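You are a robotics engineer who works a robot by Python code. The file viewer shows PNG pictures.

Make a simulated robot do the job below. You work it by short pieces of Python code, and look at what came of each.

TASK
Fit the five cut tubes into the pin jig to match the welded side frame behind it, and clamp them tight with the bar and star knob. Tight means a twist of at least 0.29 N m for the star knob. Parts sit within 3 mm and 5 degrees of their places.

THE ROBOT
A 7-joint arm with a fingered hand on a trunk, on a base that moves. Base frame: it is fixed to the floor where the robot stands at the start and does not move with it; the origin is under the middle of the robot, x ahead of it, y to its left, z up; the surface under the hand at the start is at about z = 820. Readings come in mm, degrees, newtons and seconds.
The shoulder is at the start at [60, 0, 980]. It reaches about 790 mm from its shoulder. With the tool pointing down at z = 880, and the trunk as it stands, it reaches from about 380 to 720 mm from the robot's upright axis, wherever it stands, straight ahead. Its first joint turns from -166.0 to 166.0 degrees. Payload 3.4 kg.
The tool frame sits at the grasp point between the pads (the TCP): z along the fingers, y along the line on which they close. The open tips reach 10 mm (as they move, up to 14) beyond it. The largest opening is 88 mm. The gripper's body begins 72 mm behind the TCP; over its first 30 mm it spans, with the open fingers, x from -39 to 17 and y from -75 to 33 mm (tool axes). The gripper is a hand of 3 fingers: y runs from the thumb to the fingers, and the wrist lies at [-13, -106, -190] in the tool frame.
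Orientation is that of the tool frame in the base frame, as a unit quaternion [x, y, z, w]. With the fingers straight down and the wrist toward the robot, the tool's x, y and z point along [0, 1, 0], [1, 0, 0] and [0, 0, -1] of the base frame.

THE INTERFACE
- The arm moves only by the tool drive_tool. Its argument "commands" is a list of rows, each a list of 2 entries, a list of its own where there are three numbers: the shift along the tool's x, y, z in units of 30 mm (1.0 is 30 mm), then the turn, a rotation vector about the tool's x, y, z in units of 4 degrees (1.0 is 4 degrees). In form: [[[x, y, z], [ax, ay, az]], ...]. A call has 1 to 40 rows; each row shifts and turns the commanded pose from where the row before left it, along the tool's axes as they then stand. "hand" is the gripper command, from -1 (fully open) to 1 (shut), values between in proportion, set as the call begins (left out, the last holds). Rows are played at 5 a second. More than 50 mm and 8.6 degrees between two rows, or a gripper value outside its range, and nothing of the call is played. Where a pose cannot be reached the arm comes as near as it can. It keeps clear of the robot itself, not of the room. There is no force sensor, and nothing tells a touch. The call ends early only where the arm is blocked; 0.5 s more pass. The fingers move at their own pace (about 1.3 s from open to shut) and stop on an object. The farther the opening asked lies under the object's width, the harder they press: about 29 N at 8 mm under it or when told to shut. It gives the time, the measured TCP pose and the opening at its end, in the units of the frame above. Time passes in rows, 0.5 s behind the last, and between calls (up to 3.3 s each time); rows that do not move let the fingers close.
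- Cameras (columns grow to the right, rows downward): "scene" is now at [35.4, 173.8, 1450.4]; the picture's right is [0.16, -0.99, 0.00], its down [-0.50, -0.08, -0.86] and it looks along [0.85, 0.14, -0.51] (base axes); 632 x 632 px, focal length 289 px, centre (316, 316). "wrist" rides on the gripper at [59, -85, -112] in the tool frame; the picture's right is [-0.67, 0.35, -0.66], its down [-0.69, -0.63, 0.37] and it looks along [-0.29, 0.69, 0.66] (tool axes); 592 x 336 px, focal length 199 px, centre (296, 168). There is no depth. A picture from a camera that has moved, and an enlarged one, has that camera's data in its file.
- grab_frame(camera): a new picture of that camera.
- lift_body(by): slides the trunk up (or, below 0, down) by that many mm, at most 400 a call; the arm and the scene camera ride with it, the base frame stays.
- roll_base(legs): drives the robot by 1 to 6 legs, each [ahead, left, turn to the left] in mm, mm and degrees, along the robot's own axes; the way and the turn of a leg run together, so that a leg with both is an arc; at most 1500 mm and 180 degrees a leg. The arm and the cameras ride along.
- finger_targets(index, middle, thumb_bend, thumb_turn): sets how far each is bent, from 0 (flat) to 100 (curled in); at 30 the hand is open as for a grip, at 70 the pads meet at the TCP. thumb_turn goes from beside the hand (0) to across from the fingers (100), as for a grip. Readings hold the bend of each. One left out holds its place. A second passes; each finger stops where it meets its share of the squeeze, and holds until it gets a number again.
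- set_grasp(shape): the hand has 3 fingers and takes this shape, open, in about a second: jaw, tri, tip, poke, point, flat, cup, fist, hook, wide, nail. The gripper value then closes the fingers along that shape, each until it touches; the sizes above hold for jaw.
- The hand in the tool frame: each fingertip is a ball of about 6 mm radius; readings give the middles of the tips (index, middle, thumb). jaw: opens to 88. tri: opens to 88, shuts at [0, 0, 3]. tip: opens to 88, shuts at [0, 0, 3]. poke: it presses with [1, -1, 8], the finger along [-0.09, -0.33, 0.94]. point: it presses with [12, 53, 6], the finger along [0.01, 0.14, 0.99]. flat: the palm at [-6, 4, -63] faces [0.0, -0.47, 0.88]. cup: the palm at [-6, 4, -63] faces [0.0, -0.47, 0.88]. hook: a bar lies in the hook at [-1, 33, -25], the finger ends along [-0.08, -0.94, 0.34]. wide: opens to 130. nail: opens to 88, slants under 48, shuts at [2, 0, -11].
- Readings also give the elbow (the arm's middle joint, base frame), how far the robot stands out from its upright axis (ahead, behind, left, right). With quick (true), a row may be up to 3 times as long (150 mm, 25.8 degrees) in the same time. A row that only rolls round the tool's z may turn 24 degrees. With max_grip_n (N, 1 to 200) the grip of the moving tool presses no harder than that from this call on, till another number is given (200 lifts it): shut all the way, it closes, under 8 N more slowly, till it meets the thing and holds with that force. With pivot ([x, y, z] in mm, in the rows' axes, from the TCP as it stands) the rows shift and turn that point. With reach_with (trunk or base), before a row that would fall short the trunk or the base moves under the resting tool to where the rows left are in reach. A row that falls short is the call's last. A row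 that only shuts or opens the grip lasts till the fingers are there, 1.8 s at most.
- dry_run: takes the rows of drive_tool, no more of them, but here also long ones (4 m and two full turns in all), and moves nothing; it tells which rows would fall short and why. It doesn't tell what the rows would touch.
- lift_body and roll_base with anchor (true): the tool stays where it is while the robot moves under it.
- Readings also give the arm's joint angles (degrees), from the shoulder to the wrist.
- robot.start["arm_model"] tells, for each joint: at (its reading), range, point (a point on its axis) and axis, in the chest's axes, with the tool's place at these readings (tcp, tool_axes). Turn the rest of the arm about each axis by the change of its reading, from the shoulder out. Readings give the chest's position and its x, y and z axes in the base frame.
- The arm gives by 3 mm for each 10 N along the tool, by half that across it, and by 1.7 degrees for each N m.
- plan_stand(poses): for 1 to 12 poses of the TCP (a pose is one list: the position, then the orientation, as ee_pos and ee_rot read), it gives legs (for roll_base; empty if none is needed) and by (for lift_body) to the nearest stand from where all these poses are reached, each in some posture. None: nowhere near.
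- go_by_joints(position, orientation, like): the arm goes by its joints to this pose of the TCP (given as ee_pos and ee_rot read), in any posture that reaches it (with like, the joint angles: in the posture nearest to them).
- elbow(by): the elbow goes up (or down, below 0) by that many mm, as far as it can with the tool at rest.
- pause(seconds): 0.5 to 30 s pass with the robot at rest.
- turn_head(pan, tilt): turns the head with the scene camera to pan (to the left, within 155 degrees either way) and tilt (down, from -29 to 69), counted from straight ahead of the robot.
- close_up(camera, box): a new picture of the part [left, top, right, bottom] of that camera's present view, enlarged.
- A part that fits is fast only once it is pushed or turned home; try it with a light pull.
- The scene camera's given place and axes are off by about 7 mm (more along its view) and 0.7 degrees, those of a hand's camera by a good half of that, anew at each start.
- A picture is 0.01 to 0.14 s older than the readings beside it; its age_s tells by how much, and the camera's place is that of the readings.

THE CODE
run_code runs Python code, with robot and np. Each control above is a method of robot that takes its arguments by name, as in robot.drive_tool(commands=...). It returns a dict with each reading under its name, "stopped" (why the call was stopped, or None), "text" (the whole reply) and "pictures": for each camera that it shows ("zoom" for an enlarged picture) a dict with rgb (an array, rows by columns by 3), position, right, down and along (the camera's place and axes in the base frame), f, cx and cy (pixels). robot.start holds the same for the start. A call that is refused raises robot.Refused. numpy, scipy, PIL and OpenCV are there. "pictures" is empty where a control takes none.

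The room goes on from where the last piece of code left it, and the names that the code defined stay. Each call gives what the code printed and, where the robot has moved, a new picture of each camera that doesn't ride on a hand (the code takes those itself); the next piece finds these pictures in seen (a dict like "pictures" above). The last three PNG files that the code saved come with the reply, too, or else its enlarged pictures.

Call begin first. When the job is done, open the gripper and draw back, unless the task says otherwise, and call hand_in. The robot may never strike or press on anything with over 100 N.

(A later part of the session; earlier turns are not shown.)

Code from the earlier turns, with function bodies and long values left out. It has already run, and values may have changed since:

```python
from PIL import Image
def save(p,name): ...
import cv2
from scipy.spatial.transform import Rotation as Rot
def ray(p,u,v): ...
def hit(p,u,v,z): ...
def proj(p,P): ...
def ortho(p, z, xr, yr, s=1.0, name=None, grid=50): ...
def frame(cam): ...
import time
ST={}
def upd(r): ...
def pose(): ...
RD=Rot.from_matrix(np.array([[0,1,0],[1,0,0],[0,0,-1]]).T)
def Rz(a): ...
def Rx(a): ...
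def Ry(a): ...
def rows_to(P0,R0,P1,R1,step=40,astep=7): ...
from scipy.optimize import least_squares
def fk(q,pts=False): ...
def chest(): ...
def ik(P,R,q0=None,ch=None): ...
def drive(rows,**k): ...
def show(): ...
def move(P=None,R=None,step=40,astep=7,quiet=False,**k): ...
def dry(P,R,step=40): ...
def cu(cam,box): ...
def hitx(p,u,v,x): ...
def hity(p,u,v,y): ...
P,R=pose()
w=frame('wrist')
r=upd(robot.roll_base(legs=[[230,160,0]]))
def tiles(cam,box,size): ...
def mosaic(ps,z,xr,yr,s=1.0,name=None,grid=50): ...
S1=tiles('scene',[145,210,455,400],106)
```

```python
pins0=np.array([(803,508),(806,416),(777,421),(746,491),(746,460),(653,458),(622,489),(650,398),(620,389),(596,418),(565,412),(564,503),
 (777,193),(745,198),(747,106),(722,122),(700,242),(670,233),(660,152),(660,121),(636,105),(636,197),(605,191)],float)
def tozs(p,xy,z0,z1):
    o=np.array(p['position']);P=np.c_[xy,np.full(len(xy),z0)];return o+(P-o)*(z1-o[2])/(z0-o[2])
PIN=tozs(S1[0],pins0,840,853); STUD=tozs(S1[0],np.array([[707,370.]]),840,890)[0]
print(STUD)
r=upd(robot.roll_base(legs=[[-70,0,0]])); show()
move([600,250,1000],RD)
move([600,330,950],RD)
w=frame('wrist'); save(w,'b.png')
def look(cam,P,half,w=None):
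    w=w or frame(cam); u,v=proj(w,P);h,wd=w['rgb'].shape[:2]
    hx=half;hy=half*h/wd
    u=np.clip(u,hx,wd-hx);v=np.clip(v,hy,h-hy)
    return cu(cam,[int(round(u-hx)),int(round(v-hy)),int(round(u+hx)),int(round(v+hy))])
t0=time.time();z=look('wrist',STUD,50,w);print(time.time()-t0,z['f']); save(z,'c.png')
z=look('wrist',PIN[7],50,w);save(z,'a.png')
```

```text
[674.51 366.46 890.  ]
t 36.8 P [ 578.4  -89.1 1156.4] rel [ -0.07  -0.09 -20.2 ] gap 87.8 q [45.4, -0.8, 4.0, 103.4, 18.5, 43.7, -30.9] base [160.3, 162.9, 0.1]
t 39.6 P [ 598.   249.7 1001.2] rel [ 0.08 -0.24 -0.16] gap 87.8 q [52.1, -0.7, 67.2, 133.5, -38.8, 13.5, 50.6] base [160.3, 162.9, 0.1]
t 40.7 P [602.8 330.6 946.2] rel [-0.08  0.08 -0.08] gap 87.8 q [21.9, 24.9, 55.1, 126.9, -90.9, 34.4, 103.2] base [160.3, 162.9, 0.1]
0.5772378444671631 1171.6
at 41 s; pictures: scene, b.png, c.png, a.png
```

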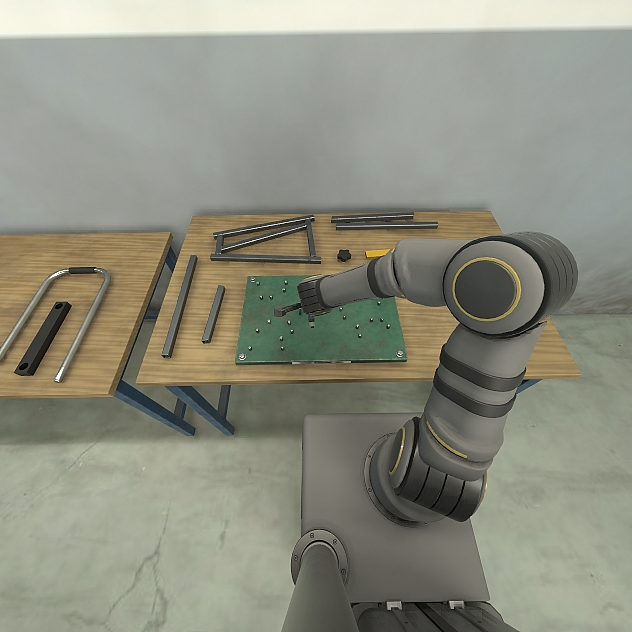

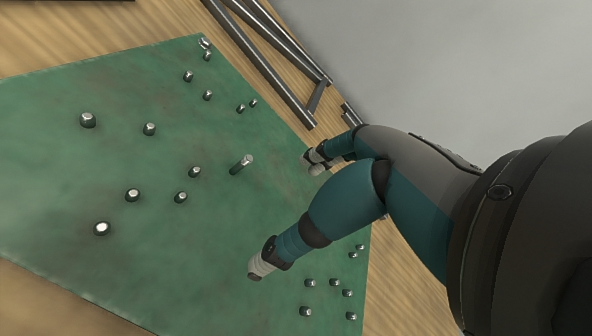

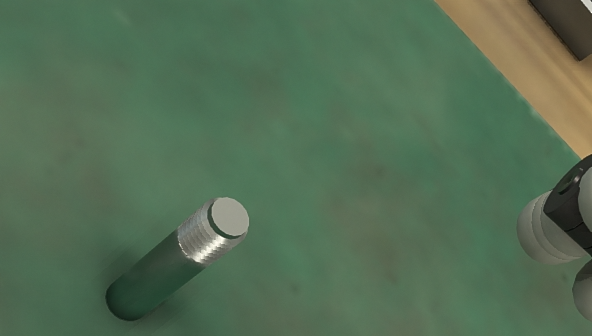

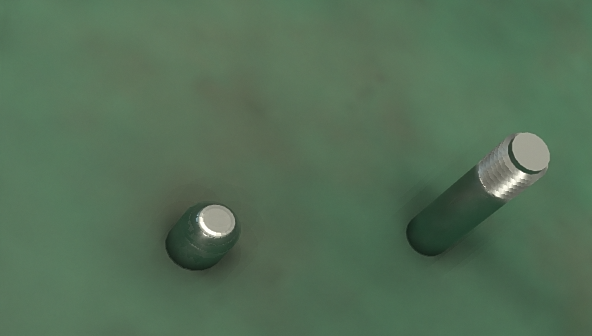

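```python
CMD=list(pose())
LOG=[]
def go(P=None,R=None,step=40,astep=7,quiet=False,settle=1,**k):
    P0,R0=CMD
    P=P0.copy() if P is None else np.array(P,float); R=R0 if R is None else R
    r=drive(rows_to(P0,R0,P,R,step,astep)+[[[0,0,0],[0,0,0]]]*settle,**k)
    CMD[0]=P;CMD[1]=R
    Pm,Rm=pose(); e=Pm-P; er=np.degrees((Rm*R.inv()).as_rotvec())
    LOG.append((P,R,Pm,Rm,ST['joint angles']))
    if not quiet or np.linalg.norm(e)>6 or r['stopped']: print('t %.0f'%ST['clock'],'cmd',P,'yaw %.1f'%(R*RD.inv()).as_euler('xyz',degrees=True)[2],'err',e,er,'gap',ST['finger_gap'],'q',ST['joint angles'])
    return r
def patch(p,C,half,s):
    n=int(half*s);g=(np.arange(-n,n+1))/s
    XX,YY=np.meshgrid(C[0]-g,C[1]-g,indexing='ij')
    uv=proj(p,np.stack([XX,YY,np.full_like(XX,C[2])],-1)).astype(np.float32)
    return cv2.remap(np.asarray(p['rgb']).astype(np.uint8),uv[...,0]-0.5,uv[...,1]-0.5,cv2.INTER_CUBIC)
def disc_kernel(r,s):
    n=int((r+1.2)*s)+1;g=np.arange(-n,n+1)/s;rr=np.hypot(*np.meshgrid(g,g))
    ins=np.clip((r-rr)*s+.5,0,1);ring=np.clip((r+0.9-rr)*s+.5,0,1)-ins
    return (ins/ins.sum()-ring/ring.sum()).astype(np.float32)
def find_top(p,C,r=2.9,search=10,s=8):
    im=patch(p,C,search+r+2,s); g=np.minimum(im.min(2),150).astype(np.float32)
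    sc=cv2.filter2D(g,-1,disc_kernel(r,s)); n=im.shape[0]//2
    ii,jj=np.indices(sc.shape); m=np.hypot(ii-n,jj-n)<=search*s
    i,j=np.unravel_index(np.argmax(np.where(m,sc,-1e9)),sc.shape)
    def sub(a,b,c): return 0.5*(a-c)/(a-2*b+c) if a-2*b+c<0 else 0
    fi=i+np.clip(sub(sc[i-1,j],sc[i,j],sc[i+1,j]),-1,1);fj=j+np.clip(sub(sc[i,j-1],sc[i,j],sc[i,j+1]),-1,1)
    P=np.array([C[0]-(fi-n)/s,C[1]-(fj-n)/s,C[2]])
    k=int(6*s);vis=cv2.getRectSubPix(im,(2*k,2*k),(float(fj),float(fi)));cv2.circle(vis,(k,k),int(r*s),(255,0,0),1)
    return P,sc[i,j],vis
def sheet(ims,name,cols=12):
    h,w_=ims[0].shape[:2];n=len(ims);rows=(n+cols-1)//cols
    o=np.zeros((rows*h,cols*w_,3),np.uint8)
    for i,im in enumerate(ims): o[i//cols*h:(i//cols+1)*h,i%cols*w_:(i%cols+1)*w_]=im
    Image.fromarray(o).save(name)
def inside(p,P,m=15):
    if (np.array(P)-p['position'])@np.array(p['along'])<=10: return -1
    u,v=proj(p,P);h,wd=p['rgb'].shape[:2];return min(u,v,wd-u,h-v)-m
def best_tile(ps,P): 
    k=int(np.argmax([inside(p,P) for p in ps]));return ps[k]
ims=[];PS=[]
for P in PIN:
    p=best_tile(S1,P);Q,sc,v=find_top(p,P,search=6);ims.append(v);PS.append(Q)
PS=np.array(PS)
ims2=[]
for k in (1,2,3,4,5,6,7,8,9):
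    zz=look('wrist',PIN[k],50,w);Q,sc,v=find_top(zz,PIN[k],search=13);ims2.append(v);print(k,Q-PS[k],sc)
sheet(ims+ims2,'a.png')
```

```text
1 [-5.7  11.91  0.  ] 5.415775
2 [ 3.65 -4.4   0.  ] 33.209785
3 [ 6.4  -4.74  0.  ] 1.6796291
4 [-7.09 -2.62  0.  ] 1.9494336
5 [-13.56  -4.18   0.  ] 2.060298
6 [-12.63  -5.09   0.  ] 5.8891306
7 [6.86 0.35 0.  ] 1.1649683
8 [ 8.62 10.18  0.  ] 15.816275
9 [-12.48  -3.08   0.  ] 6.311941
at 41 s; pictures: a.png
```

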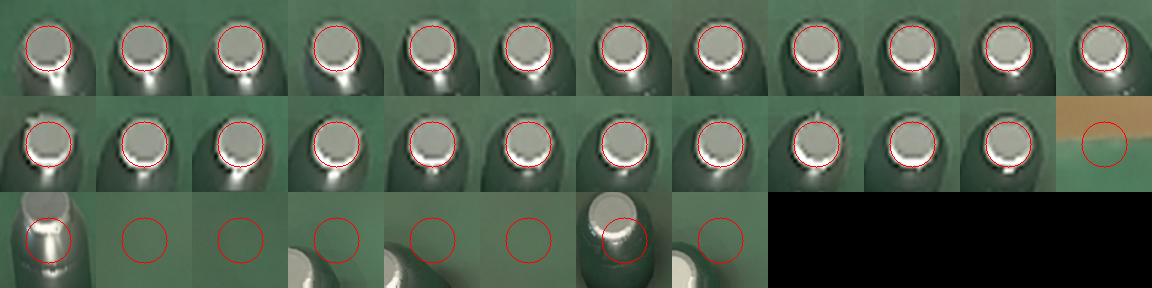

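```python
uvs={0:(207,53),1:(254,101),2:(241,107),3:(188,74),4:(208,93),5:(149,127),6:(87,117),7:(196,170),8:(181,195),9:(133,193),10:(102,228)}
for k,uv in uvs.items(): print(k,hit(w,*uv,853)-PS[k])
print(hit(w,247,159,890)-STUD)
print(w['position'],pose()[0]+pose()[1].apply([59,-85,-112]))
def tri(obs):
    A=np.zeros((3,3));b=np.zeros(3)
    for p,(u,v) in obs:
        d=ray(p,u,v);M=np.eye(3)-np.outer(d,d);A+=M;b+=M@np.array(p['position'])
    return np.linalg.solve(A,b)
for k,uv in uvs.items(): print(k,tri([(w,uv),(S1[0],proj(S1[0],PS[k]))]))
print(tri([(w,(247,159)),(S1[0],proj(S1[0],STUD))]))
```

```text
0 [-27.32  -1.65   0.  ]
1 [-26.88   1.06   0.  ]
2 [-26.29   1.33   0.  ]
3 [-24.39  -0.75   0.  ]
4 [-23.68   0.29   0.  ]
5 [-19.97   1.45   0.  ]
6 [-17.64   1.08   0.  ]
7 [-19.05   2.3    0.  ]
8 [-18.43   4.09   0.  ]
9 [-17.21   3.03   0.  ]
10 [-17.07   2.71   0.  ]
[-23.52   4.66   0.  ]
[ 517.9  390.3 1058.5] [ 518.04  389.88 1058.24]
0 [821.59 520.5  812.82]
1 [846.41 423.48 791.67]
2 [825.8  431.37 774.14]
3 [760.77 503.34 810.64]
4 [783.3  475.69 784.37]
5 [602.38 440.63 914.82]
6 [588.77 473.14 891.64]
7 [583.61 390.76 944.42]
8 [571.52 385.72 924.49]
9 [552.1  407.08 928.88]
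10 [535.92 405.87 903.88]
[709.29 367.07 825.67]
at 41 s; pictures: none, as the robot has not moved
```

```python
ks=list(uvs);Hh=np.array([hit(w,*uvs[k],850)[:2] for k in ks])
A_=np.c_[PS[ks,:2],np.ones(len(ks))]
# similarity fit
def simfit(a,b):
    za=a[:,0]+1j*a[:,1];zb=b[:,0]+1j*b[:,1];ma,mb=za.mean(),zb.mean();c=np.vdot(za-ma,zb-mb)/np.vdot(za-ma,za-ma)
    return lambda x:(lambda z:np.c_[z.real,z.imag])((x[:,0]+1j*x[:,1]-ma)*c+mb),c
f_,c=simfit(PS[ks,:2],Hh);print(abs(c),np.degrees(np.angle(c)))
PW=np.c_[f_(PS[:,:2]),np.full(23,850.)]
PW=np.vstack([PW,hit(w,247,159,885)])
# hand mask in wrist view (open jaw)
HM=np.zeros((336,592),np.uint8)
cv2.fillPoly(HM,[np.array([(292,150),(360,118),(420,128),(490,160),(592,110),(592,336),(440,336),(440,280),(388,225),(330,255),(255,288),(240,265),(300,205),(305,180)])],1)
VIEWS=[]
def survey(search=8,minsc=25,name='a.png',pts=None,maxn=24):
    pts=PW if pts is None else pts
    w=frame('wrist');todo=[k for k in range(len(pts)) if inside(w,pts[k],8)>0 and not HM[tuple(np.round(proj(w,pts[k])[::-1]).astype(int))]]
    zs=[];obs={};ims=[]
    for k in todo:
        zz=None
        for t in zs:
            if inside(t,pts[k],60)>0: zz=t;break
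        if zz is None: zz=look('wrist',pts[k],50,w);zs.append(zz)
        Q,sc,v=find_top(zz,pts[k],r=(4.0 if k==23 else 2.9),search=search)
        cv2.putText(v,'%d:%d'%(k,sc),(2,12),0,0.4,(255,255,0),1);ims.append(v)
        if sc>minsc:
            u=proj(zz,Q); obs[k]=(u-[zz['cx'],zz['cy']])/zz['f']
    V=dict(cam='wrist',obs=obs,C=np.array(w['position']),R=np.array([w['right'],w['down'],w['along']]).T,pose=pose(),cmd=(CMD[0].copy(),CMD[1]),w=w,q=ST['joint angles'])
    VIEWS.append(V)
    if name and ims: sheet(ims,name)
    V['ims']=ims
    return V
V=survey();print(len(V['obs']))
go([620,330,980]);V=survey(name='b.png');print(len(V['obs']))
go([640,330,980],Rz(30)*RD);V=survey(name='c.png');print(len(V['obs']))
```

```text
0.9690467587121125 -0.3041624341376695
14
t 42 cmd [620. 330. 980.] yaw -0.1 err [ 1.2 -1.3 -1.8] [ 0.08 -0.08  0.08] gap 87.8 q [25.4, 22.3, 57.8, 122.7, -79.8, 33.6, 90.7]
13
t 44 cmd [640. 330. 980.] yaw 30.0 err [0.2 0.5 0.1] [-0.1   0.06  0.1 ] gap 87.8 q [41.9, 35.1, 68.9, 117.9, -70.2, 22.8, 42.6]
16
at 44 s; pictures: scene, a.png, b.png, c.png
```

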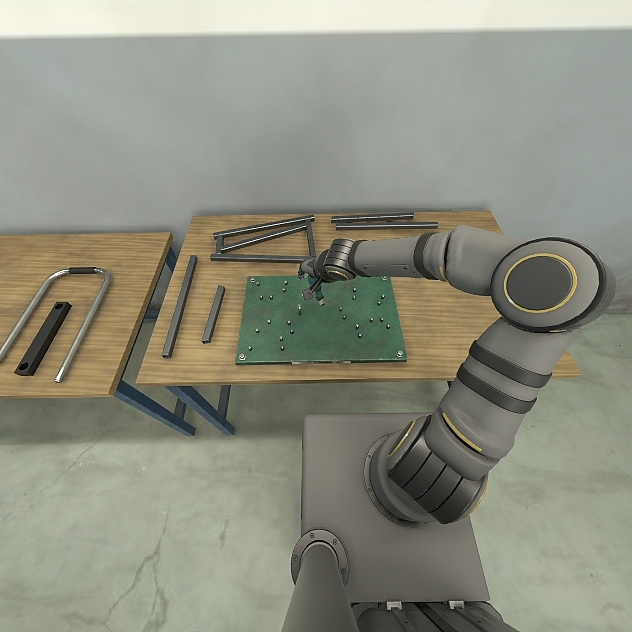

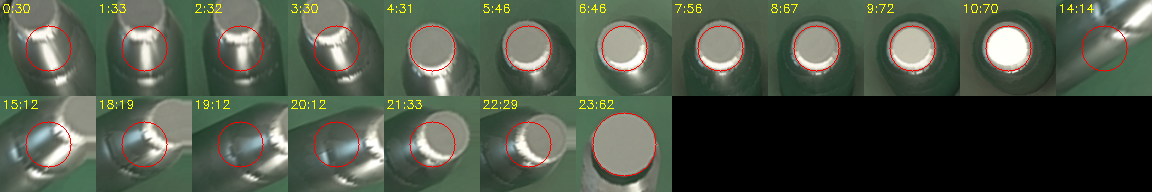

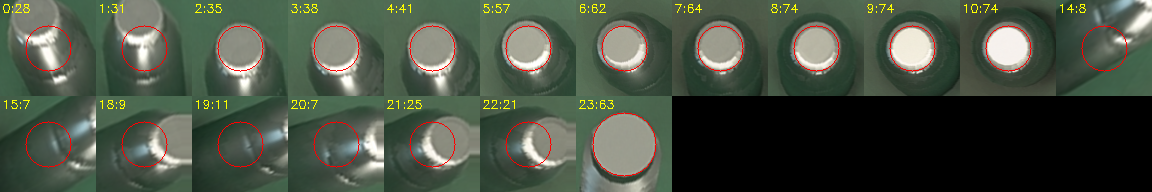

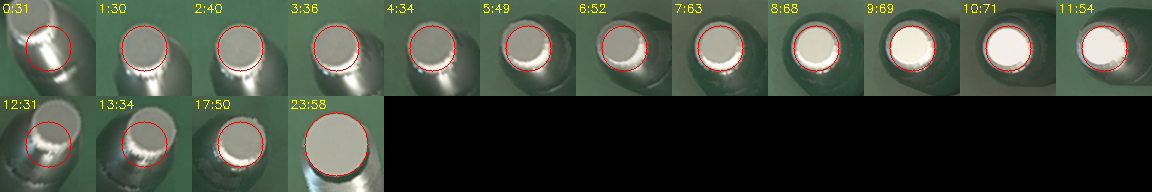

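```python
def find_top(p,C,r=2.5,search=10,s=8):
    im=patch(p,C,search+r+4,s); f=cv2.GaussianBlur(im.astype(np.float32),(0,0),0.8); g=f.mean(2)
    rr=r*0.72;n_=int(rr*s)+1;kk=(np.hypot(*np.meshgrid(np.arange(-n_,n_+1),np.arange(-n_,n_+1)))<=rr*s).astype(np.float32);kk/=kk.sum()
    mu=cv2.filter2D(g,-1,kk);sd=np.sqrt(np.maximum(cv2.filter2D(g*g,-1,kk)-mu*mu,0));m3=cv2.filter2D(f,-1,kk)
    sat=(m3.max(2)-m3.min(2))/m3.max(2).clip(1)
    n=im.shape[0]//2;ii,jj=np.indices(g.shape)
    ok=(np.hypot(ii-n,jj-n)<=search*s)&(mu>95)&(sat<0.16)
    cost=np.where(ok,sd,1e3);i,j=np.unravel_index(np.argmin(cost),cost.shape)
    sc=0;fi,fj=i,j
    if cost[i,j]<9:
        sim=(np.abs(f-m3[i,j]).max(2)<13).astype(np.uint8)
        sim=cv2.morphologyEx(sim,cv2.MORPH_OPEN,cv2.getStructuringElement(cv2.MORPH_ELLIPSE,(int(r*s*1.1)|1,)*2))
        nl,lab=cv2.connectedComponents(sim)
        if lab[i,j]>0:
            m=lab==lab[i,j];fi,fj=ii[m].mean(),jj[m].mean();re=np.sqrt(m.sum()/np.pi)/s
            ev=np.linalg.eigvalsh(np.cov(ii[m],jj[m]))
            if 0.75*r<re<1.3*r and ev[1]/ev[0]<1.6: sc=re*10+30
    P=np.array([C[0]-(fi-n)/s,C[1]-(fj-n)/s,C[2]])
    k=int(6*s);vis=cv2.getRectSubPix(im,(2*k,2*k),(float(fj),float(fi)));cv2.circle(vis,(k,k),int(r*s),(255,0,0),1)
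    return P,sc,vis
VIEWS=[]
V=survey(search=13);print(len(V['obs']))
go([660,230,980],Rz(30)*RD);V=survey(search=13,name='b.png');print(len(V['obs']))
go([640,200,980],Rz(0)*RD);V=survey(search=13,name='c.png');print(len(V['obs']))
```

```text
13
t 46 cmd [660. 230. 980.] yaw 30.0 err [-0.8 -1.7  1.6] [0.  0.  0.1] gap 87.8 q [63.2, 45.8, 77.2, 117.2, -64.3, 26.6, 18.4]
17
t 47 cmd [640. 200. 980.] yaw 0.0 err [0.5 1.1 0.6] [0.16 0.16 0.49] gap 87.8 q [52.2, 18.2, 60.6, 126.4, -70.3, 17.3, 64.9]
12
at 47 s; pictures: scene, a.png, b.png, c.png
```

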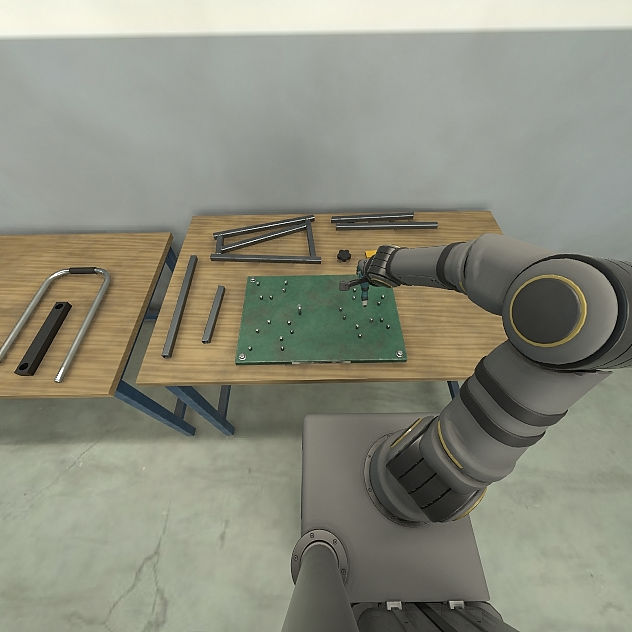

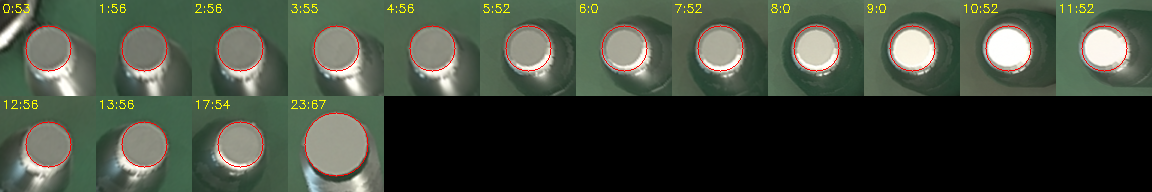

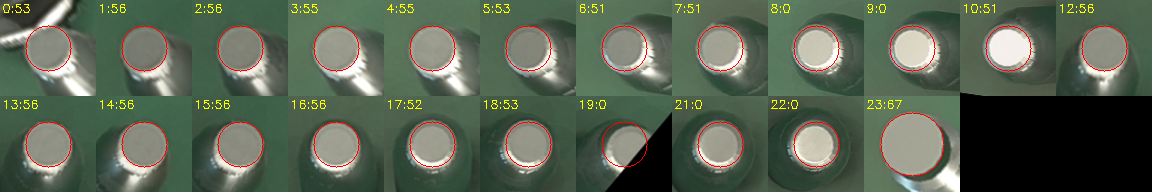

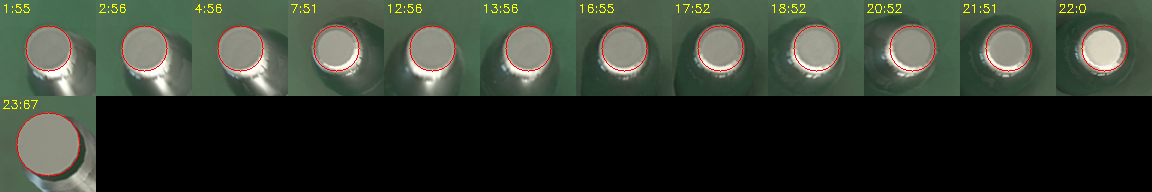

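```python
def survey(search=8,name='a.png',pts=None,keep=True,only=None,mask=True):
    pts=PW if pts is None else pts
    w=frame('wrist');wc=corr(w)
    todo=[k for k in range(len(pts)) if (only is None or k in only) and inside(wc,pts[k],8)>0 and not (mask and HM[tuple(np.round(proj(wc,pts[k])[::-1]).astype(int))])]
    zs=[];obs={};ims=[]
    for k in todo:
        zz=None
        for t in zs:
            if inside(t,pts[k],75)>0: zz=t;break
        if zz is None: zz=corr(look('wrist',pts[k],50,wc));zs.append(zz)
        Q,sc,v=find_top(zz,pts[k],r=(3.8 if k==23 else 2.4),search=search)
        cv2.putText(v,'%d:%d'%(k,sc),(2,12),0,0.4,(255,255,0),1);ims.append(v)
        if sc>25:
            u=proj(zz,Q); obs[k]=(u-[zz['cx'],zz['cy']])/zz['f']
    V=dict(cam='wrist',obs=obs,C=np.array(w['position']),R=np.array([w['right'],w['down'],w['along']]).T,pose=pose(),cmd=(CMD[0].copy(),CMD[1]),w=w,q=ST['joint angles'],ims=ims)
    if keep: VIEWS.append(V)
    if name and ims: sheet(ims,name)
    return V
HE=np.zeros(6)   # correction of wrist camera in its own axes: shift mm, rotvec rad
def corr(p,he=None):
    he=HE if he is None else he
    R=np.array([p['right'],p['down'],p['along']]).T;q=dict(p)
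    q['position']=np.array(p['position'])+R@he[:3];R2=R@Rot.from_rotvec(he[3:]).as_matrix()
    q['right'],q['down'],q['along']=R2.T;return q
def orth(R):
    u,s_,vt=np.linalg.svd(R);return u@vt
def BA(views,sp=1.2,sr=0.12,dist=False):
    n=len(views)
    def unpack(x): return x[:6],np.c_[x[6:54].reshape(24,2),np.r_[np.full(23,x[54]),x[55]]],x[56:58],x[58:].reshape(n,6)
    def res(x,rep=False):
        he,P,kk,D=unpack(x);o=[];per=[]
        for V,d in zip(views,D):
            R=orth(V['R']);Pt=V['pose'][0]
            C=V['C']+R@he[:3];R=R@Rot.from_rotvec(he[3:]).as_matrix()
            Rd=Rot.from_rotvec(d[3:]).as_matrix();C=Pt+Rd@(C-Pt)+d[:3];R=Rd@R
            ks=list(V['obs']);L=(P[ks]-C)@R;u=L[:,:2]/L[:,2:]
            u=u*(1+kk[0]+kk[1]*(u**2).sum(1))[:,None]
            e=(u-np.array([V['obs'][k] for k in ks]))*L[:,2:]
            per.append(e);o+=[e.ravel()/0.2,d[:3]/sp,np.degrees(d[3:])/sr]
        o+=[he[:3]/5,np.degrees(he[3:])/0.6,(P[:,:2]-PW[:,:2]).ravel()/100,kk/(0.05 if dist else 1e-6)]
        return per if rep else np.concatenate(o)
    x0=np.r_[HE,PW[:,:2].ravel(),PW[0,2],PW[23,2],0,0,np.zeros(6*n)]
    s=least_squares(res,x0,loss='soft_l1',x_scale='jac')
    he,P,kk,D=unpack(s.x);per=res(s.x,True)
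    cov=np.linalg.inv(s.jac.T@s.jac);sd=np.sqrt(np.diag(cov))
    print('he',he[:3],np.degrees(he[3:]),'sd',sd[:3],np.degrees(sd[3:6]),'z',P[0,2],P[23,2],sd[54],'k',kk*100)
    for d,e in zip(D,per): print(d[:3],np.degrees(d[3:]),'rms %.2f max %.2f n %d'%(np.sqrt((e**2).mean()),abs(e).max(),len(e)))
    return he,P,D
go([640,250,980],Rz(-45)*RD);V=survey(search=13);print(len(V['obs']))
go([640,300,980],Rz(-90)*RD);V=survey(search=13,name='b.png');print(len(V['obs']))
he,P,D=BA(VIEWS);print(P-PW)
```

```text
t 49 cmd [640. 250. 980.] yaw -45.0 err [-0.6  0.6  0.3] [-0.21 -0.09  0.18] gap 87.8 q [19.3, 27.4, 50.5, 113.1, -70.7, 60.6, 115.2]
8
t 51 cmd [640. 300. 980.] yaw -90.0 err [-1.1  0.9  1.7] [ 0.   -0.11  0.23] gap 87.8 q [-1.5, 47.0, 44.1, 81.9, -56.7, 94.7, 144.9]
11
he [-0.05  2.35 -1.25] [ 0.4  -0.11  0.25] sd [3.53 2.25 3.6 ] [0.35 0.22 0.35] z 852.3162840677456 883.306877943179 5.907037342993727 k [ 0. -0.]
[0.47 0.02 0.31] [ 0.06 -0.04  0.01] rms 0.04 max 0.10 n 13
[-0.75 -0.13 -0.41] [-0.01  0.08 -0.  ] rms 0.04 max 0.13 n 17
[0.72 0.12 0.18] [-0.02 -0.01  0.06] rms 0.02 max 0.05 n 12
[-0.91  0.02 -0.24] [-0.02  0.   -0.05] rms 0.05 max 0.09 n 8
[ 0.32 -0.02  0.14] [ 0.01  0.   -0.01] rms 0.04 max 0.08 n 11
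[[ 1.35  0.07  2.32]
 [ 1.08 -1.85  2.32]
 [ 0.77 -1.57  2.32]
 [ 1.01  0.28  2.32]
 [ 1.05 -0.49  2.32]
 [-0.24 -0.09  2.32]
 [-0.71  0.96  2.32]
 [-0.7  -1.7   2.32]
 [ 0.    0.    2.32]
 [ 0.    0.    2.32]
 [-2.2  -0.95  2.32]
 [-1.75  1.66  2.32]
 [-0.17 -6.6   2.32]
 [-0.7  -6.56  2.32]
 [-1.08 -8.57  2.32]
 [-1.28 -8.36  2.32]
 [-0.68 -5.7   2.32]
 [-1.29 -5.88  2.32]
 [-1.86 -7.84  2.32]
 [-2.   -8.53  2.32]
 [-2.42 -9.11  2.32]
 [-1.89 -6.76  2.32]
 [-2.43 -6.73  2.32]
 [ 3.71 -2.09 -1.69]]
at 51 s; pictures: scene, a.png, b.png
```

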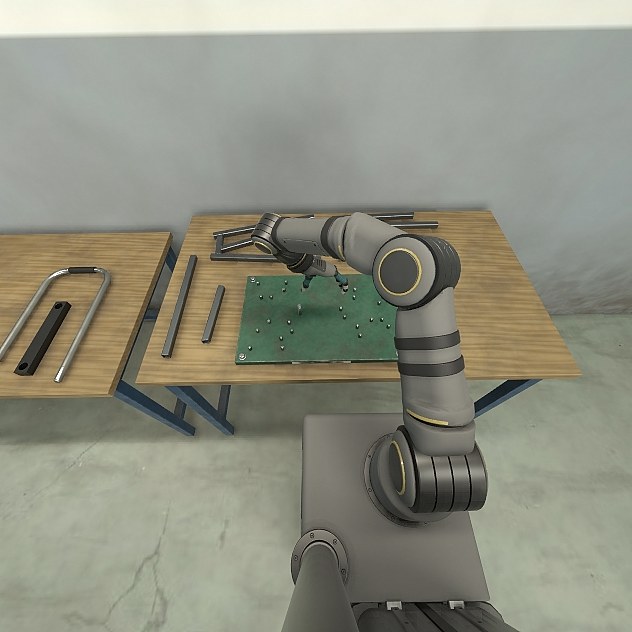

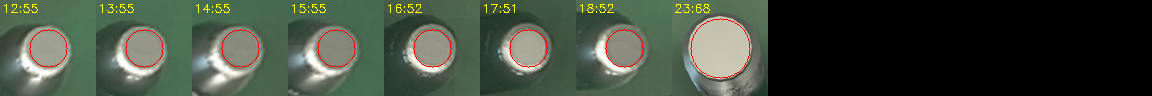

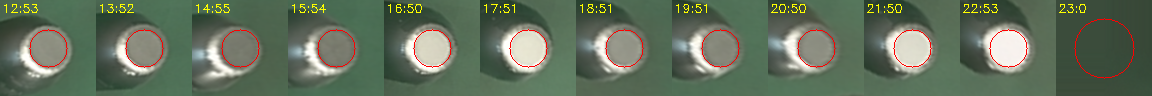

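```python
HE=he;PW=P.copy()
def ok(P,R):
    t=robot.dry_run(commands=rows_to(CMD[0],CMD[1],P,R,40,7)[:40])['text']
    if not t.startswith('every'): print('NO',P,t[:200]);return False
    return True
allims=[]
for P_,R_ in [([620,440,1000],Rz(-110)*RD),([640,400,960],Rz(-70)*Ry(25)*RD),([660,400,1000],Rz(-20)*Ry(20)*Rx(20)*RD),([760,330,990],Ry(20)*RD),
              ([700,400,940],Rz(10)*Rx(20)*RD),([660,300,960],Rz(60)*RD),([680,250,960],Rz(95)*RD)]:
    if ok(P_,R_):
        go(P_,R_);V=survey(search=6,name=None);allims+=V['ims'];print(len(V['obs']))
sheet(allims,'a.png')
he,P,D=BA([v for v in VIEWS if len(v['obs'])>3])
```

```text
NO [620, 440, 1000] would fall short: row 4 (row 4: joint 6 at its end (1 is at the shoulder); short by 8.0 mm and 1.0 degrees; no clear posture reaches the last pose from here; it does with the base 100.0 mm ahead and 0
t 53 cmd [640. 400. 960.] yaw -70.0 err [-2.   0.   0.4] [-0.13  0.08  0.32] gap 87.8 q [3.5, 50.8, 54.3, 82.3, -52.4, 76.1, 128.7]
15
t 54 cmd [ 660.  400. 1000.] yaw -20.0 err [-2.5  0.3  0.8] [-0.03  0.19  0.24] gap 87.8 q [24.8, 44.7, 67.9, 99.0, -62.2, 49.0, 94.3]
14
t 56 cmd [760. 330. 990.] yaw 0.0 err [2.5 1.6 0.6] [ 0.08  0.28 -0.01] gap 87.8 q [9.5, 64.9, 62.6, 54.8, -64.4, 71.3, 39.5]
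14
t 58 cmd [700. 400. 940.] yaw 10.0 err [3.2 0.8 2. ] [0.17 0.25 0.34] gap 87.8 q [25.3, 53.8, 59.4, 101.1, -89.6, 23.3, 80.3]
10
t 60 cmd [660. 300. 960.] yaw 60.0 err [-1.3  1.   1. ] [0.03 0.11 0.09] gap 87.8 q [52.5, 71.2, 84.0, 105.7, -64.7, 43.3, -13.8]
13
t 62 cmd [680. 250. 960.] yaw 95.0 err [-1.9 -0.1  2.4] [ 0.23 -0.1   0.04] gap 87.8 q [45.9, 84.4, 90.6, 80.0, -51.2, 74.3, -65.4]
15
he [ 0.26  2.38 -1.8 ] [ 0.25 -0.04  0.46] sd [1.35 0.91 1.44] [0.13 0.08 0.15] z 852.7140744321757 883.7986546900352 2.4117877648580595 k [-0.  0.]
[0.5  0.7  0.44] [ 0.07 -0.05  0.05] rms 0.06 max 0.14 n 13
[-1.15  0.46 -0.51] [-0.    0.04  0.02] rms 0.07 max 0.19 n 17
[0.46 0.55 0.08] [-0.02 -0.01  0.09] rms 0.04 max 0.08 n 12
[-0.89  0.05 -0.31] [-0.01  0.02 -0.03] rms 0.04 max 0.07 n 8
[ 0.31 -0.38  0.07] [0.03 0.07 0.02] rms 0.07 max 0.19 n 11
[-0.74  0.05  0.15] [-0.07 -0.05 -0.03] rms 0.07 max 0.17 n 15
[ 0.23 -0.38  0.71] [ 0.09  0.06 -0.04] rms 0.08 max 0.19 n 14
[-0.03  0.14 -0.38] [-0.02 -0.    0.02] rms 0.09 max 0.17 n 14
[ 0.15  0.05 -0.27] [-0.07  0.01  0.05] rms 0.09 max 0.20 n 10
[ 0.76 -1.24  0.52] [-0.03  0.01 -0.13] rms 0.05 max 0.10 n 13
[-0.01 -0.23 -0.41] [ 0.05  0.08 -0.04] rms 0.08 max 0.19 n 15
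at 61 s; pictures: scene, a.png
```

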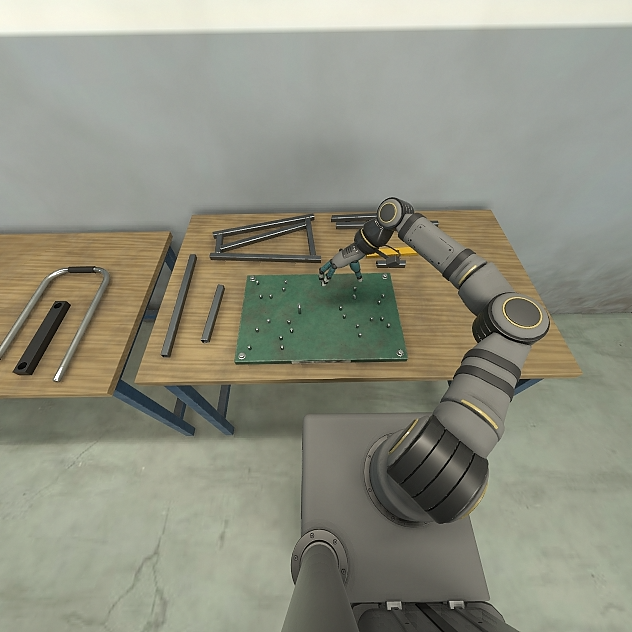

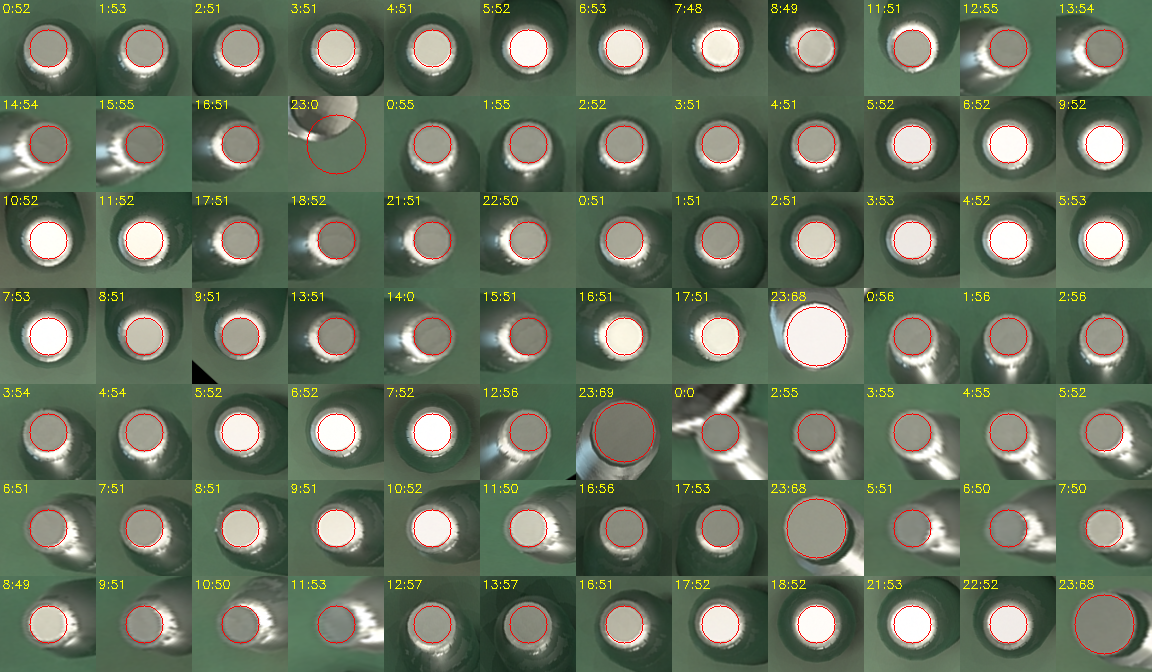

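```python
he,P,D=BA([v for v in VIEWS if len(v['obs'])>3],sp=0.6,sr=0.06);HE=he;PW=P.copy()
print(PW)
def pair(a,b): 
    d=PW[a,:2]-PW[b,:2];return (PW[a,:2]+PW[b,:2])/2,np.linalg.norm(d),np.degrees(np.arctan2(d[1],d[0]))
TG={}
for nm,(a,b,c,d) in dict(far=(1,2,12,13),near=(9,10,21,22),diag=(7,8,16,17)).items():
    m1,g1,a1=pair(a,b);m2,g2,a2=pair(c,d);u=(m1-m2)/np.linalg.norm(m1-m2)
    print(nm,m1,m2,g1,g2,a1,a2,'yaw',np.degrees(np.arctan2(u[1],u[0]))-90);TG[nm]=(m1,m2,u)
for nm,(a,b) in dict(far=(0,14),near=(11,20)).items():
    m1,m2,u=TG[nm];n=np.array([u[1],-u[0]])
    print(nm,'ends',np.linalg.norm(PW[a,:2]-PW[b,:2]),(PW[a,:2]-m1)@n,(PW[b,:2]-m1)@n,'centre',(PW[a,:2]+PW[b,:2])/2)
print('long',pair(3,4),pair(3,6),pair(4,5));print('short',pair(18,19),pair(15,19))
# scene PnP
def scene_fit(ps,he0=np.zeros(6),search=25,ks=range(24),name=None,guess=None):
    O=[];ims=[]
    for k in ks:
        G=PW[k] if guess is None else guess[k]
        p=corr(best_tile([corr(t,he0) for t in ps],G),np.zeros(6))
        if inside(p,G)<0: continue
        Q,sc,v=find_top(p,G,r=(3.8 if k==23 else 2.4),search=search);ims.append(v)
        if sc>25: O.append((k,(proj(p,Q)-[p['cx'],p['cy']])/p['f']))
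    p=ps[0];R0=orth(np.array([p['right'],p['down'],p['along']]).T);C0=np.array(p['position'])
    kk=[o[0] for o in O];U=np.array([o[1] for o in O])
    def res(h):
        L=(PW[kk]-(C0+R0@h[:3]))@(R0@Rot.from_rotvec(h[3:]).as_matrix())
        return np.r_[((L[:,:2]/L[:,2:]-U)*L[:,2:]).ravel()/0.2,(h[:3]-he0[:3])/8,np.degrees(h[3:]-he0[3:])/0.8]
    s=least_squares(res,he0,loss='soft_l1',x_scale='jac')
    print('scene',len(kk),s.x[:3],np.degrees(s.x[3:]),'rms',np.sqrt((s.fun[:-6]**2).mean())*0.2)
    if name: sheet(ims,name)
    return s.x
HS1=scene_fit(S1,search=6,guess=np.vstack([PS,tozs(S1[0],np.array([[707,370.]]),840,885)]),name='a.png')
```

```text
he [ 0.15  2.53 -1.84] [ 0.29 -0.04  0.45] sd [0.77 0.55 0.82] [0.09 0.05 0.1 ] z 852.4204459475766 883.5600554885624 1.376314775062283 k [-0.  0.]
[0.44 0.76 0.46] [ 0.05 -0.03  0.03] rms 0.07 max 0.18 n 13
[-1.19  0.36 -0.49] [-0.01  0.03  0.02] rms 0.07 max 0.20 n 17
[0.44 0.42 0.1 ] [-0.01 -0.01  0.08] rms 0.04 max 0.08 n 12
[-0.93 -0.02 -0.29] [-0.    0.02 -0.02] rms 0.04 max 0.08 n 8
[ 0.22 -0.3   0.02] [0.01 0.02 0.02] rms 0.08 max 0.22 n 11
[-0.72  0.03  0.18] [-0.04 -0.02 -0.03] rms 0.07 max 0.18 n 15
[ 0.03 -0.24  0.67] [ 0.05  0.02 -0.03] rms 0.09 max 0.20 n 14
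[ 0.07  0.15 -0.3 ] [-0.01 -0.01  0.01] rms 0.10 max 0.17 n 14
[ 0.09  0.04 -0.28] [-0.04  0.    0.05] rms 0.10 max 0.21 n 10
[ 0.75 -1.31  0.41] [-0.02  0.   -0.12] rms 0.06 max 0.13 n 13
[-0.07 -0.31 -0.32] [ 0.02  0.03 -0.04] rms 0.09 max 0.22 n 15
[[774.39 504.8  852.42]
 [776.1  415.35 852.42]
 [745.61 420.07 852.42]
 [718.11 489.27 852.42]
 [718.25 458.49 852.42]
 [628.15 458.04 852.42]
 [598.   488.7  852.42]
 [623.56 399.07 852.42]
 [594.   390.06 852.42]
 [571.04 419.28 852.42]
 [540.69 414.18 852.42]
 [541.6  503.69 852.42]
 [742.43 197.83 852.42]
 [711.95 202.57 852.42]
 [713.75 113.02 852.42]
 [689.93 128.12 852.42]
 [669.91 245.89 852.42]
 [640.32 236.99 852.42]
 [629.53 158.81 852.42]
 [629.78 127.92 852.42]
 [606.   112.58 852.42]
 [606.89 202.1  852.42]
 [576.5  197.14 852.42]
 [658.56 368.63 883.56]]
far [760.86 417.71] [727.19 200.2 ] 30.86186075470594 30.852164484398326 -8.804955395349609 -8.833307079843685 yaw -8.798450487199418
near [555.87 416.73] [591.69 199.62] 30.77591170218978 30.789058555750266 9.54020372888957 9.264517897690501 yaw 9.36991652977892
diag [608.78 394.56] [655.11 241.44] 30.900597872136263 30.899729637655064 16.960750530326727 16.741871113866512 yaw 16.834252441137167
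far ends 396.44471712289607 0.05835090432425656 0.05662318833384944 centre [744.07 308.91]
near ends 396.37669568419375 0.07959913137516389 -0.05440472877614525 centre [573.8  308.14]
long (array([718.18, 473.88]), np.float64(30.78146054183851), np.float64(90.2735866208075)) (array([658.05, 488.98]), np.float64(120.10461338443213), np.float64(0.27002648885920083)) (array([673.2 , 458.27]), np.float64(90.0992380718728), np.float64(0.28088587628840955))
short (array([629.66, 143.36]), np.float64(30.89581938059504), np.float64(90.45609513870407)) (array([659.86, 128.02]), np.float64(60.15187444406709), np.float64(0.1896278322354402))
scene 19 [-2.14  1.89 -6.63] [-1.15  0.04  0.73] rms 0.09232256872838114
at 61 s; pictures: a.png
```

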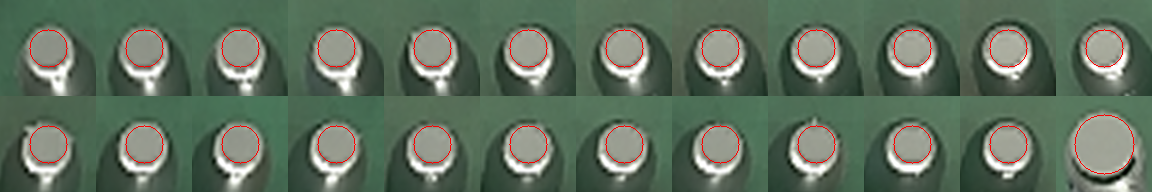

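```python
HS=HS1.copy()
S1c=[corr(t,HS) for t in S1]
w=corr(frame('wrist'))
save(w,'c.png')
mosaic(S1c,840,(820,1160),(-180,280),2.6,'b.png')
_=mosaic(S1c,840,(480,930),(480,790),2.6,'a.png')
```

```text
at 61 s; pictures: c.png, b.png, a.png
```

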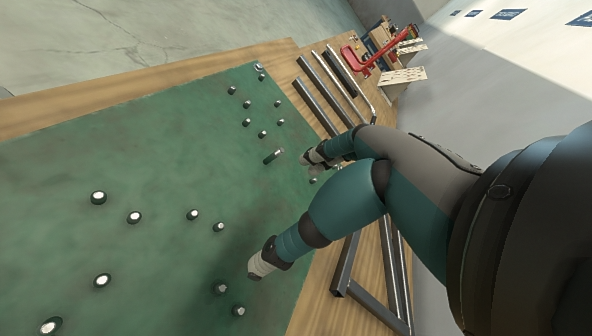

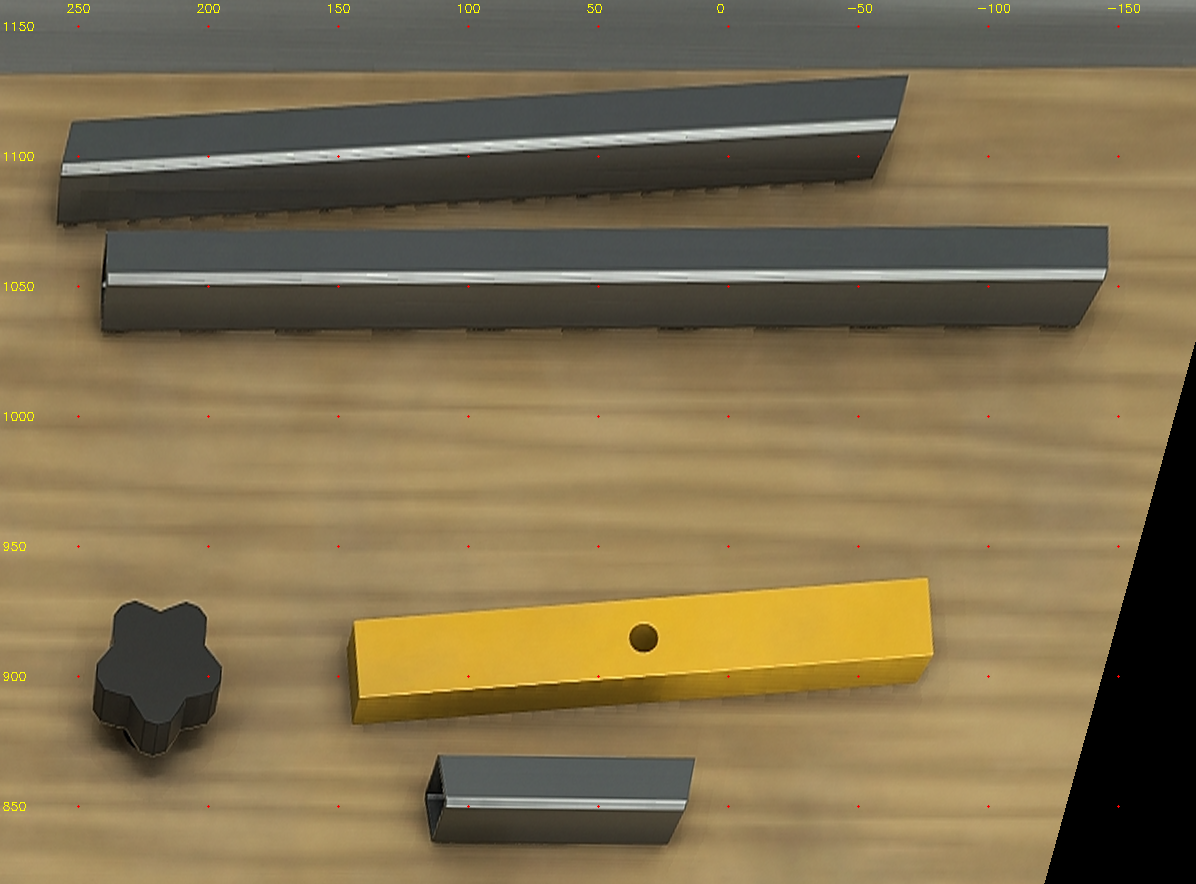

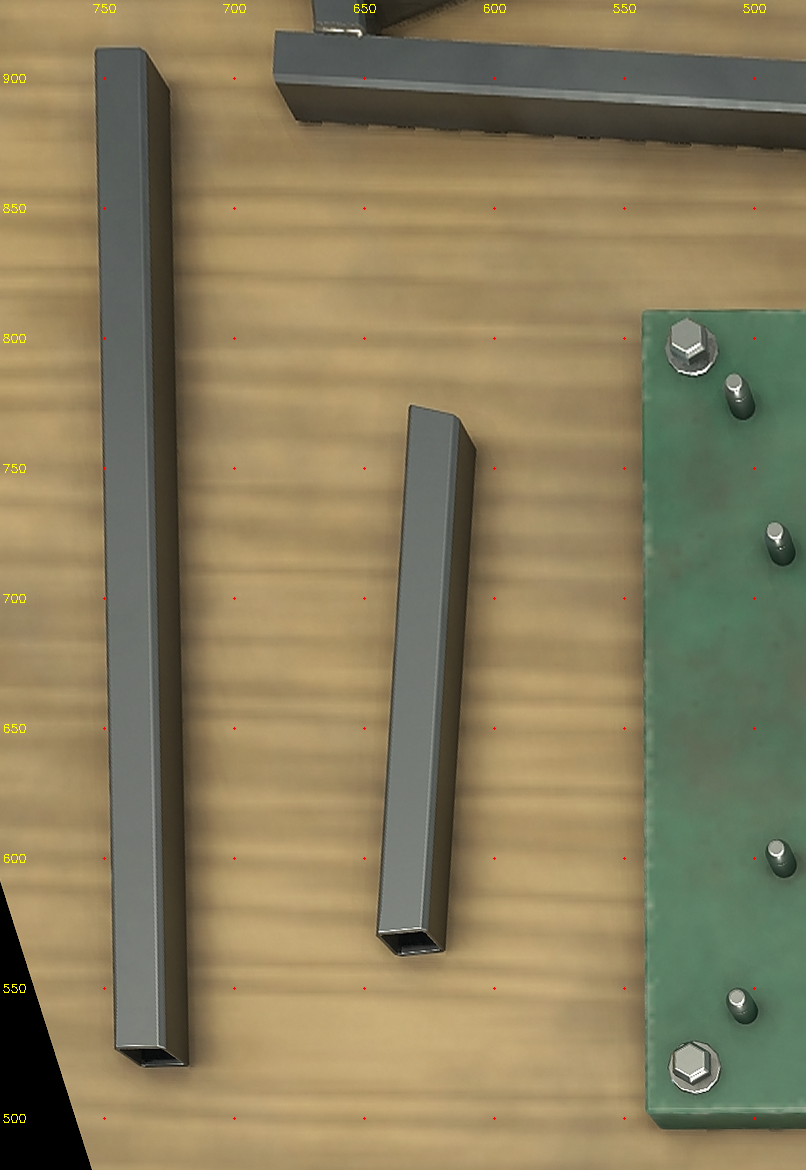

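```python
def sweep(pa,pb,c,zs,half=25):
    out=[]
    for z_ in zs:
        a=patch(pa,[c[0],c[1],z_],half,2).astype(np.float32).mean(2);b=patch(pb,[c[0],c[1],z_],half,2).astype(np.float32).mean(2)
        a=cv2.GaussianBlur(a,(0,0),1.5)-cv2.GaussianBlur(a,(0,0),10);b=cv2.GaussianBlur(b,(0,0),1.5)-cv2.GaussianBlur(b,(0,0),10)
        out.append(np.corrcoef(a.ravel(),b.ravel())[0,1])
    k=int(np.argmax(out));return zs[k],out[k]
for c in ([560,300],[620,310],[540,240],[510,330]):
    zz=corr(look('wrist',[*c,835],80,w));print(c,sweep(zz,best_tile(S1c,[*c,835]),c,np.arange(825,850,0.25)))
for c in ([470,300],[465,400],[850,400]):
    zz=corr(look('wrist',[*c,820],80,w));print(c,sweep(zz,best_tile(S1c,[*c,820]),c,np.arange(810,830,0.25),15))
# prism model: local x along the tube, y across, z up; ends x=+-L/2 + k*y
def tube_model(L,k1=0,k2=0,W=20,H=20,c=1.3):
    a,b=W/2,H/2
    cs=np.array([(a,-b+c),(a,b-c),(a-c,b),(-a+c,b),(-a,b-c),(-a,-b+c),(-a+c,-b),(a-c,-b)]) if c>0 else np.array([(a,-b),(a,b),(-a,b),(-a,-b)])
    return np.array([np.c_[L/2+k1*cs[:,0],cs],np.c_[-L/2+k2*cs[:,0],cs]])
def tf(M,x):
    R=Rot.from_euler('xyz',x[3:6],degrees=True).as_matrix();return M@R.T+x[:3]
def vis_edges(Vx,C):
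    n=Vx.shape[1];ctr=Vx.reshape(-1,3).mean(0);E=[]
    def front(a,b,c):
        nn=np.cross(b-a,c-a);nn*=np.sign(nn@(a-ctr));return nn@(C-a)>0
    fs=[front(Vx[0,i],Vx[0,(i+1)%n],Vx[1,i]) for i in range(n)]
    fe=[front(Vx[e,0],Vx[e,1],Vx[e,n//2]) for e in (0,1)]
    for i in range(n):
        if fs[i]!=fs[i-1]: E.append(((0,i),(1,i),1))
        elif fs[i]: E.append(((0,i),(1,i),0))
        for e in (0,1):
            if fs[i]!=fe[e]: E.append(((e,i),(e,(i+1)%n),1))
            elif fs[i]: E.append(((e,i),(e,(i+1)%n),2))
    return E
def draw(p,M,x,im=None,col=(255,0,0)):
    im=np.ascontiguousarray(p['rgb']).astype(np.uint8).copy() if im is None else im
    Vx=tf(M,x)
    for a,b,t in vis_edges(Vx,np.array(p['position'])):
        if t==0: continue
        A,B=Vx[a],Vx[b];n=max(2,int(np.linalg.norm(A-B)/1.5))
        Q=A+(B-A)*np.linspace(0,1,n)[:,None];Q=Q[(Q-p['position'])@p['along']>10]
        for u,v in proj(p,Q):
            if 0<=u<im.shape[1] and 0<=v<im.shape[0]: im[int(v),int(u)]=col; im[min(int(v)+1,im.shape[0]-1),int(u)]=col
    return im
from scipy.ndimage import map_coordinates
def fit_edges(ps,Mf,x0,prior,searches=(4,2,1,0.7),masks=None,verbose=True):
    # x = pose(6) + shape params; prior = sigmas
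    x=np.array(x0,float);x0=x.copy();prior=np.array(prior,float)
    ims=[cv2.GaussianBlur(np.asarray(p['rgb']).astype(np.float32),(0,0),0.8) for p in ps]
    for S in searches:
        obs=[]
        for ip,(p,im) in enumerate(zip(ps,ims)):
            Vx=tf(Mf(x[6:]),x);C=np.array(p['position']);h,wd=im.shape[:2]
            for a,b,t in vis_edges(Vx,C):
                if t==0: continue
                A,B=Vx[a],Vx[b];ln=np.linalg.norm(A-B)
                if ln<6: continue
                n=int(ln/(4 if ln>40 else 1.2));T=(np.arange(n)+.5)/n;Q=A+(B-A)*T[:,None];dep=(Q-C)@p['along']
                k=dep>20;T,Q,dep=T[k],Q[k],dep[k]
                if not len(T): continue
                U=proj(p,Q);dU=proj(p,Q+(B-A)/ln*0.5)-U;dU/=np.linalg.norm(dU,axis=1)[:,None];N=np.c_[-dU[:,1],dU[:,0]]
                sc=p['f']/dep;k=(U[:,0]>8)&(U[:,0]<wd-8)&(U[:,1]>8)&(U[:,1]<h-8)
                if masks is not None: k&=~masks(p,Q)
                if not k.any(): continue
                T,U,N,sc,dU=T[k],U[k],N[k],sc[k],dU[k]
                o=np.linspace(-1,1,41)*S;G=U[:,None]+N[:,None]*(o[None,:]*sc[:,None])[...,None]
                def smp(G): return np.stack([map_coordinates(im[...,c],[G[...,1]-.5,G[...,0]-.5],order=1,mode='nearest') for c in range(3)],-1)
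                g=np.linalg.norm(sum(smp(G+N[:,None]+dU[:,None]*j)-smp(G-N[:,None]+dU[:,None]*j) for j in(-2,0,2))/3,axis=2)
                j=np.argmax(g*(1-0.3*np.abs(o/S))[None],1);gm=g[np.arange(len(j)),j];k=(gm>10)&(j>0)&(j<40)
                if k.any(): obs.append((ip,a,b,T[k],G[np.arange(len(j)),j][k],N[k],sc[k],np.minimum(gm[k]/30,1)))
        def res(x):
            Vx=tf(Mf(x[6:]),x);o=[]
            for ip,a,b,T,G,N,sc,wt in obs:
                o.append(((proj(ps[ip],Vx[a]+(Vx[b]-Vx[a])*T[:,None])-G)*N).sum(1)/sc*wt/max(0.25,S/5))
            return np.concatenate(o)
        for it in range(4):
            r0=res(x);wt=1/np.sqrt(1+r0**2)
            s=least_squares(lambda y:np.r_[res(y)*wt,(y-x0)/prior],x,x_scale=np.minimum(prior,1),max_nfev=8);x=s.x
    r0=res(x);sd=np.sqrt(np.diag(np.linalg.inv(s.jac.T@s.jac)))
    if verbose: print('fit',x,'sd',sd,'n',len(r0),'inl %.2f'%(abs(r0)<1.5).mean())
    return x
MF=lambda s:tube_model(s[0],s[1],s[2])
t9=np.tan(np.radians(9.08));t17=np.tan(np.radians(16.55))
TUBE={'A':[719.5,739.5,830,0,0,1.1,385,0,0],'B':[671.5,629,830,0,0,-3.2,202,t9,-t9],'C':[1112,92,830,0,0,93.2,320,-t17,-t17],'D':[1060.5,46.5,830,0,0,90.3,385,0,0],'E':[859.5,62,830,0,0,89.6,95,-t9,t9]}
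for k in TUBE:
    TUBE[k]=fit_edges(S1c,MF,TUBE[k],[5,5,.01,.01,.01,2,5,.1,.1],searches=(2,1,0.7))
```

```text
[560, 300] (np.float64(839.25), np.float64(0.9294342487340285))
[620, 310] (np.float64(839.25), np.float64(0.698633418582351))
[540, 240] (np.float64(825.0), np.float64(0.08100430836316486))
[510, 330] (np.float64(827.25), np.float64(0.3836253403723267))
[470, 300] (np.float64(817.75), np.float64(0.4801000211560163))
[465, 400] (np.float64(813.25), np.float64(0.35869149877069056))
[850, 400] (np.float64(823.25), np.float64(0.10722712440094108))
fit [719.55 741.15 830.     0.    -0.     1.13 384.55   0.     0.06] sd [0.05 0.02 0.01 0.01 0.01 0.01 0.11 0.01 0.01] n 312 inl 0.98
fit [672.26 630.12 830.     0.    -0.    -3.47 201.3    0.16  -0.13] sd [0.04 0.03 0.01 0.01 0.01 0.02 0.08 0.01 0.01] n 229 inl 0.98
fit [1113.9    92.53  830.      0.     -0.     93.23  320.07   -0.18   -0.23] sd [0.03 0.1  0.01 0.01 0.01 0.02 0.2  0.01 0.02] n 191 inl 0.98
fit [1062.52   46.65  830.      0.     -0.     90.74  385.36   -0.     -0.  ] sd [0.05 0.04 0.01 0.01 0.01 0.02 0.08 0.01 0.01] n 203 inl 0.90
fit [860.49  62.09 830.     0.     0.    89.55  95.85  -0.13   0.17] sd [0.05 0.04 0.01 0.01 0.01 0.1  0.08 0.01 0.01] n 125 inl 0.96
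at 61 s; pictures: 267_zoom.png, 268_zoom.png, 269_zoom.png
```

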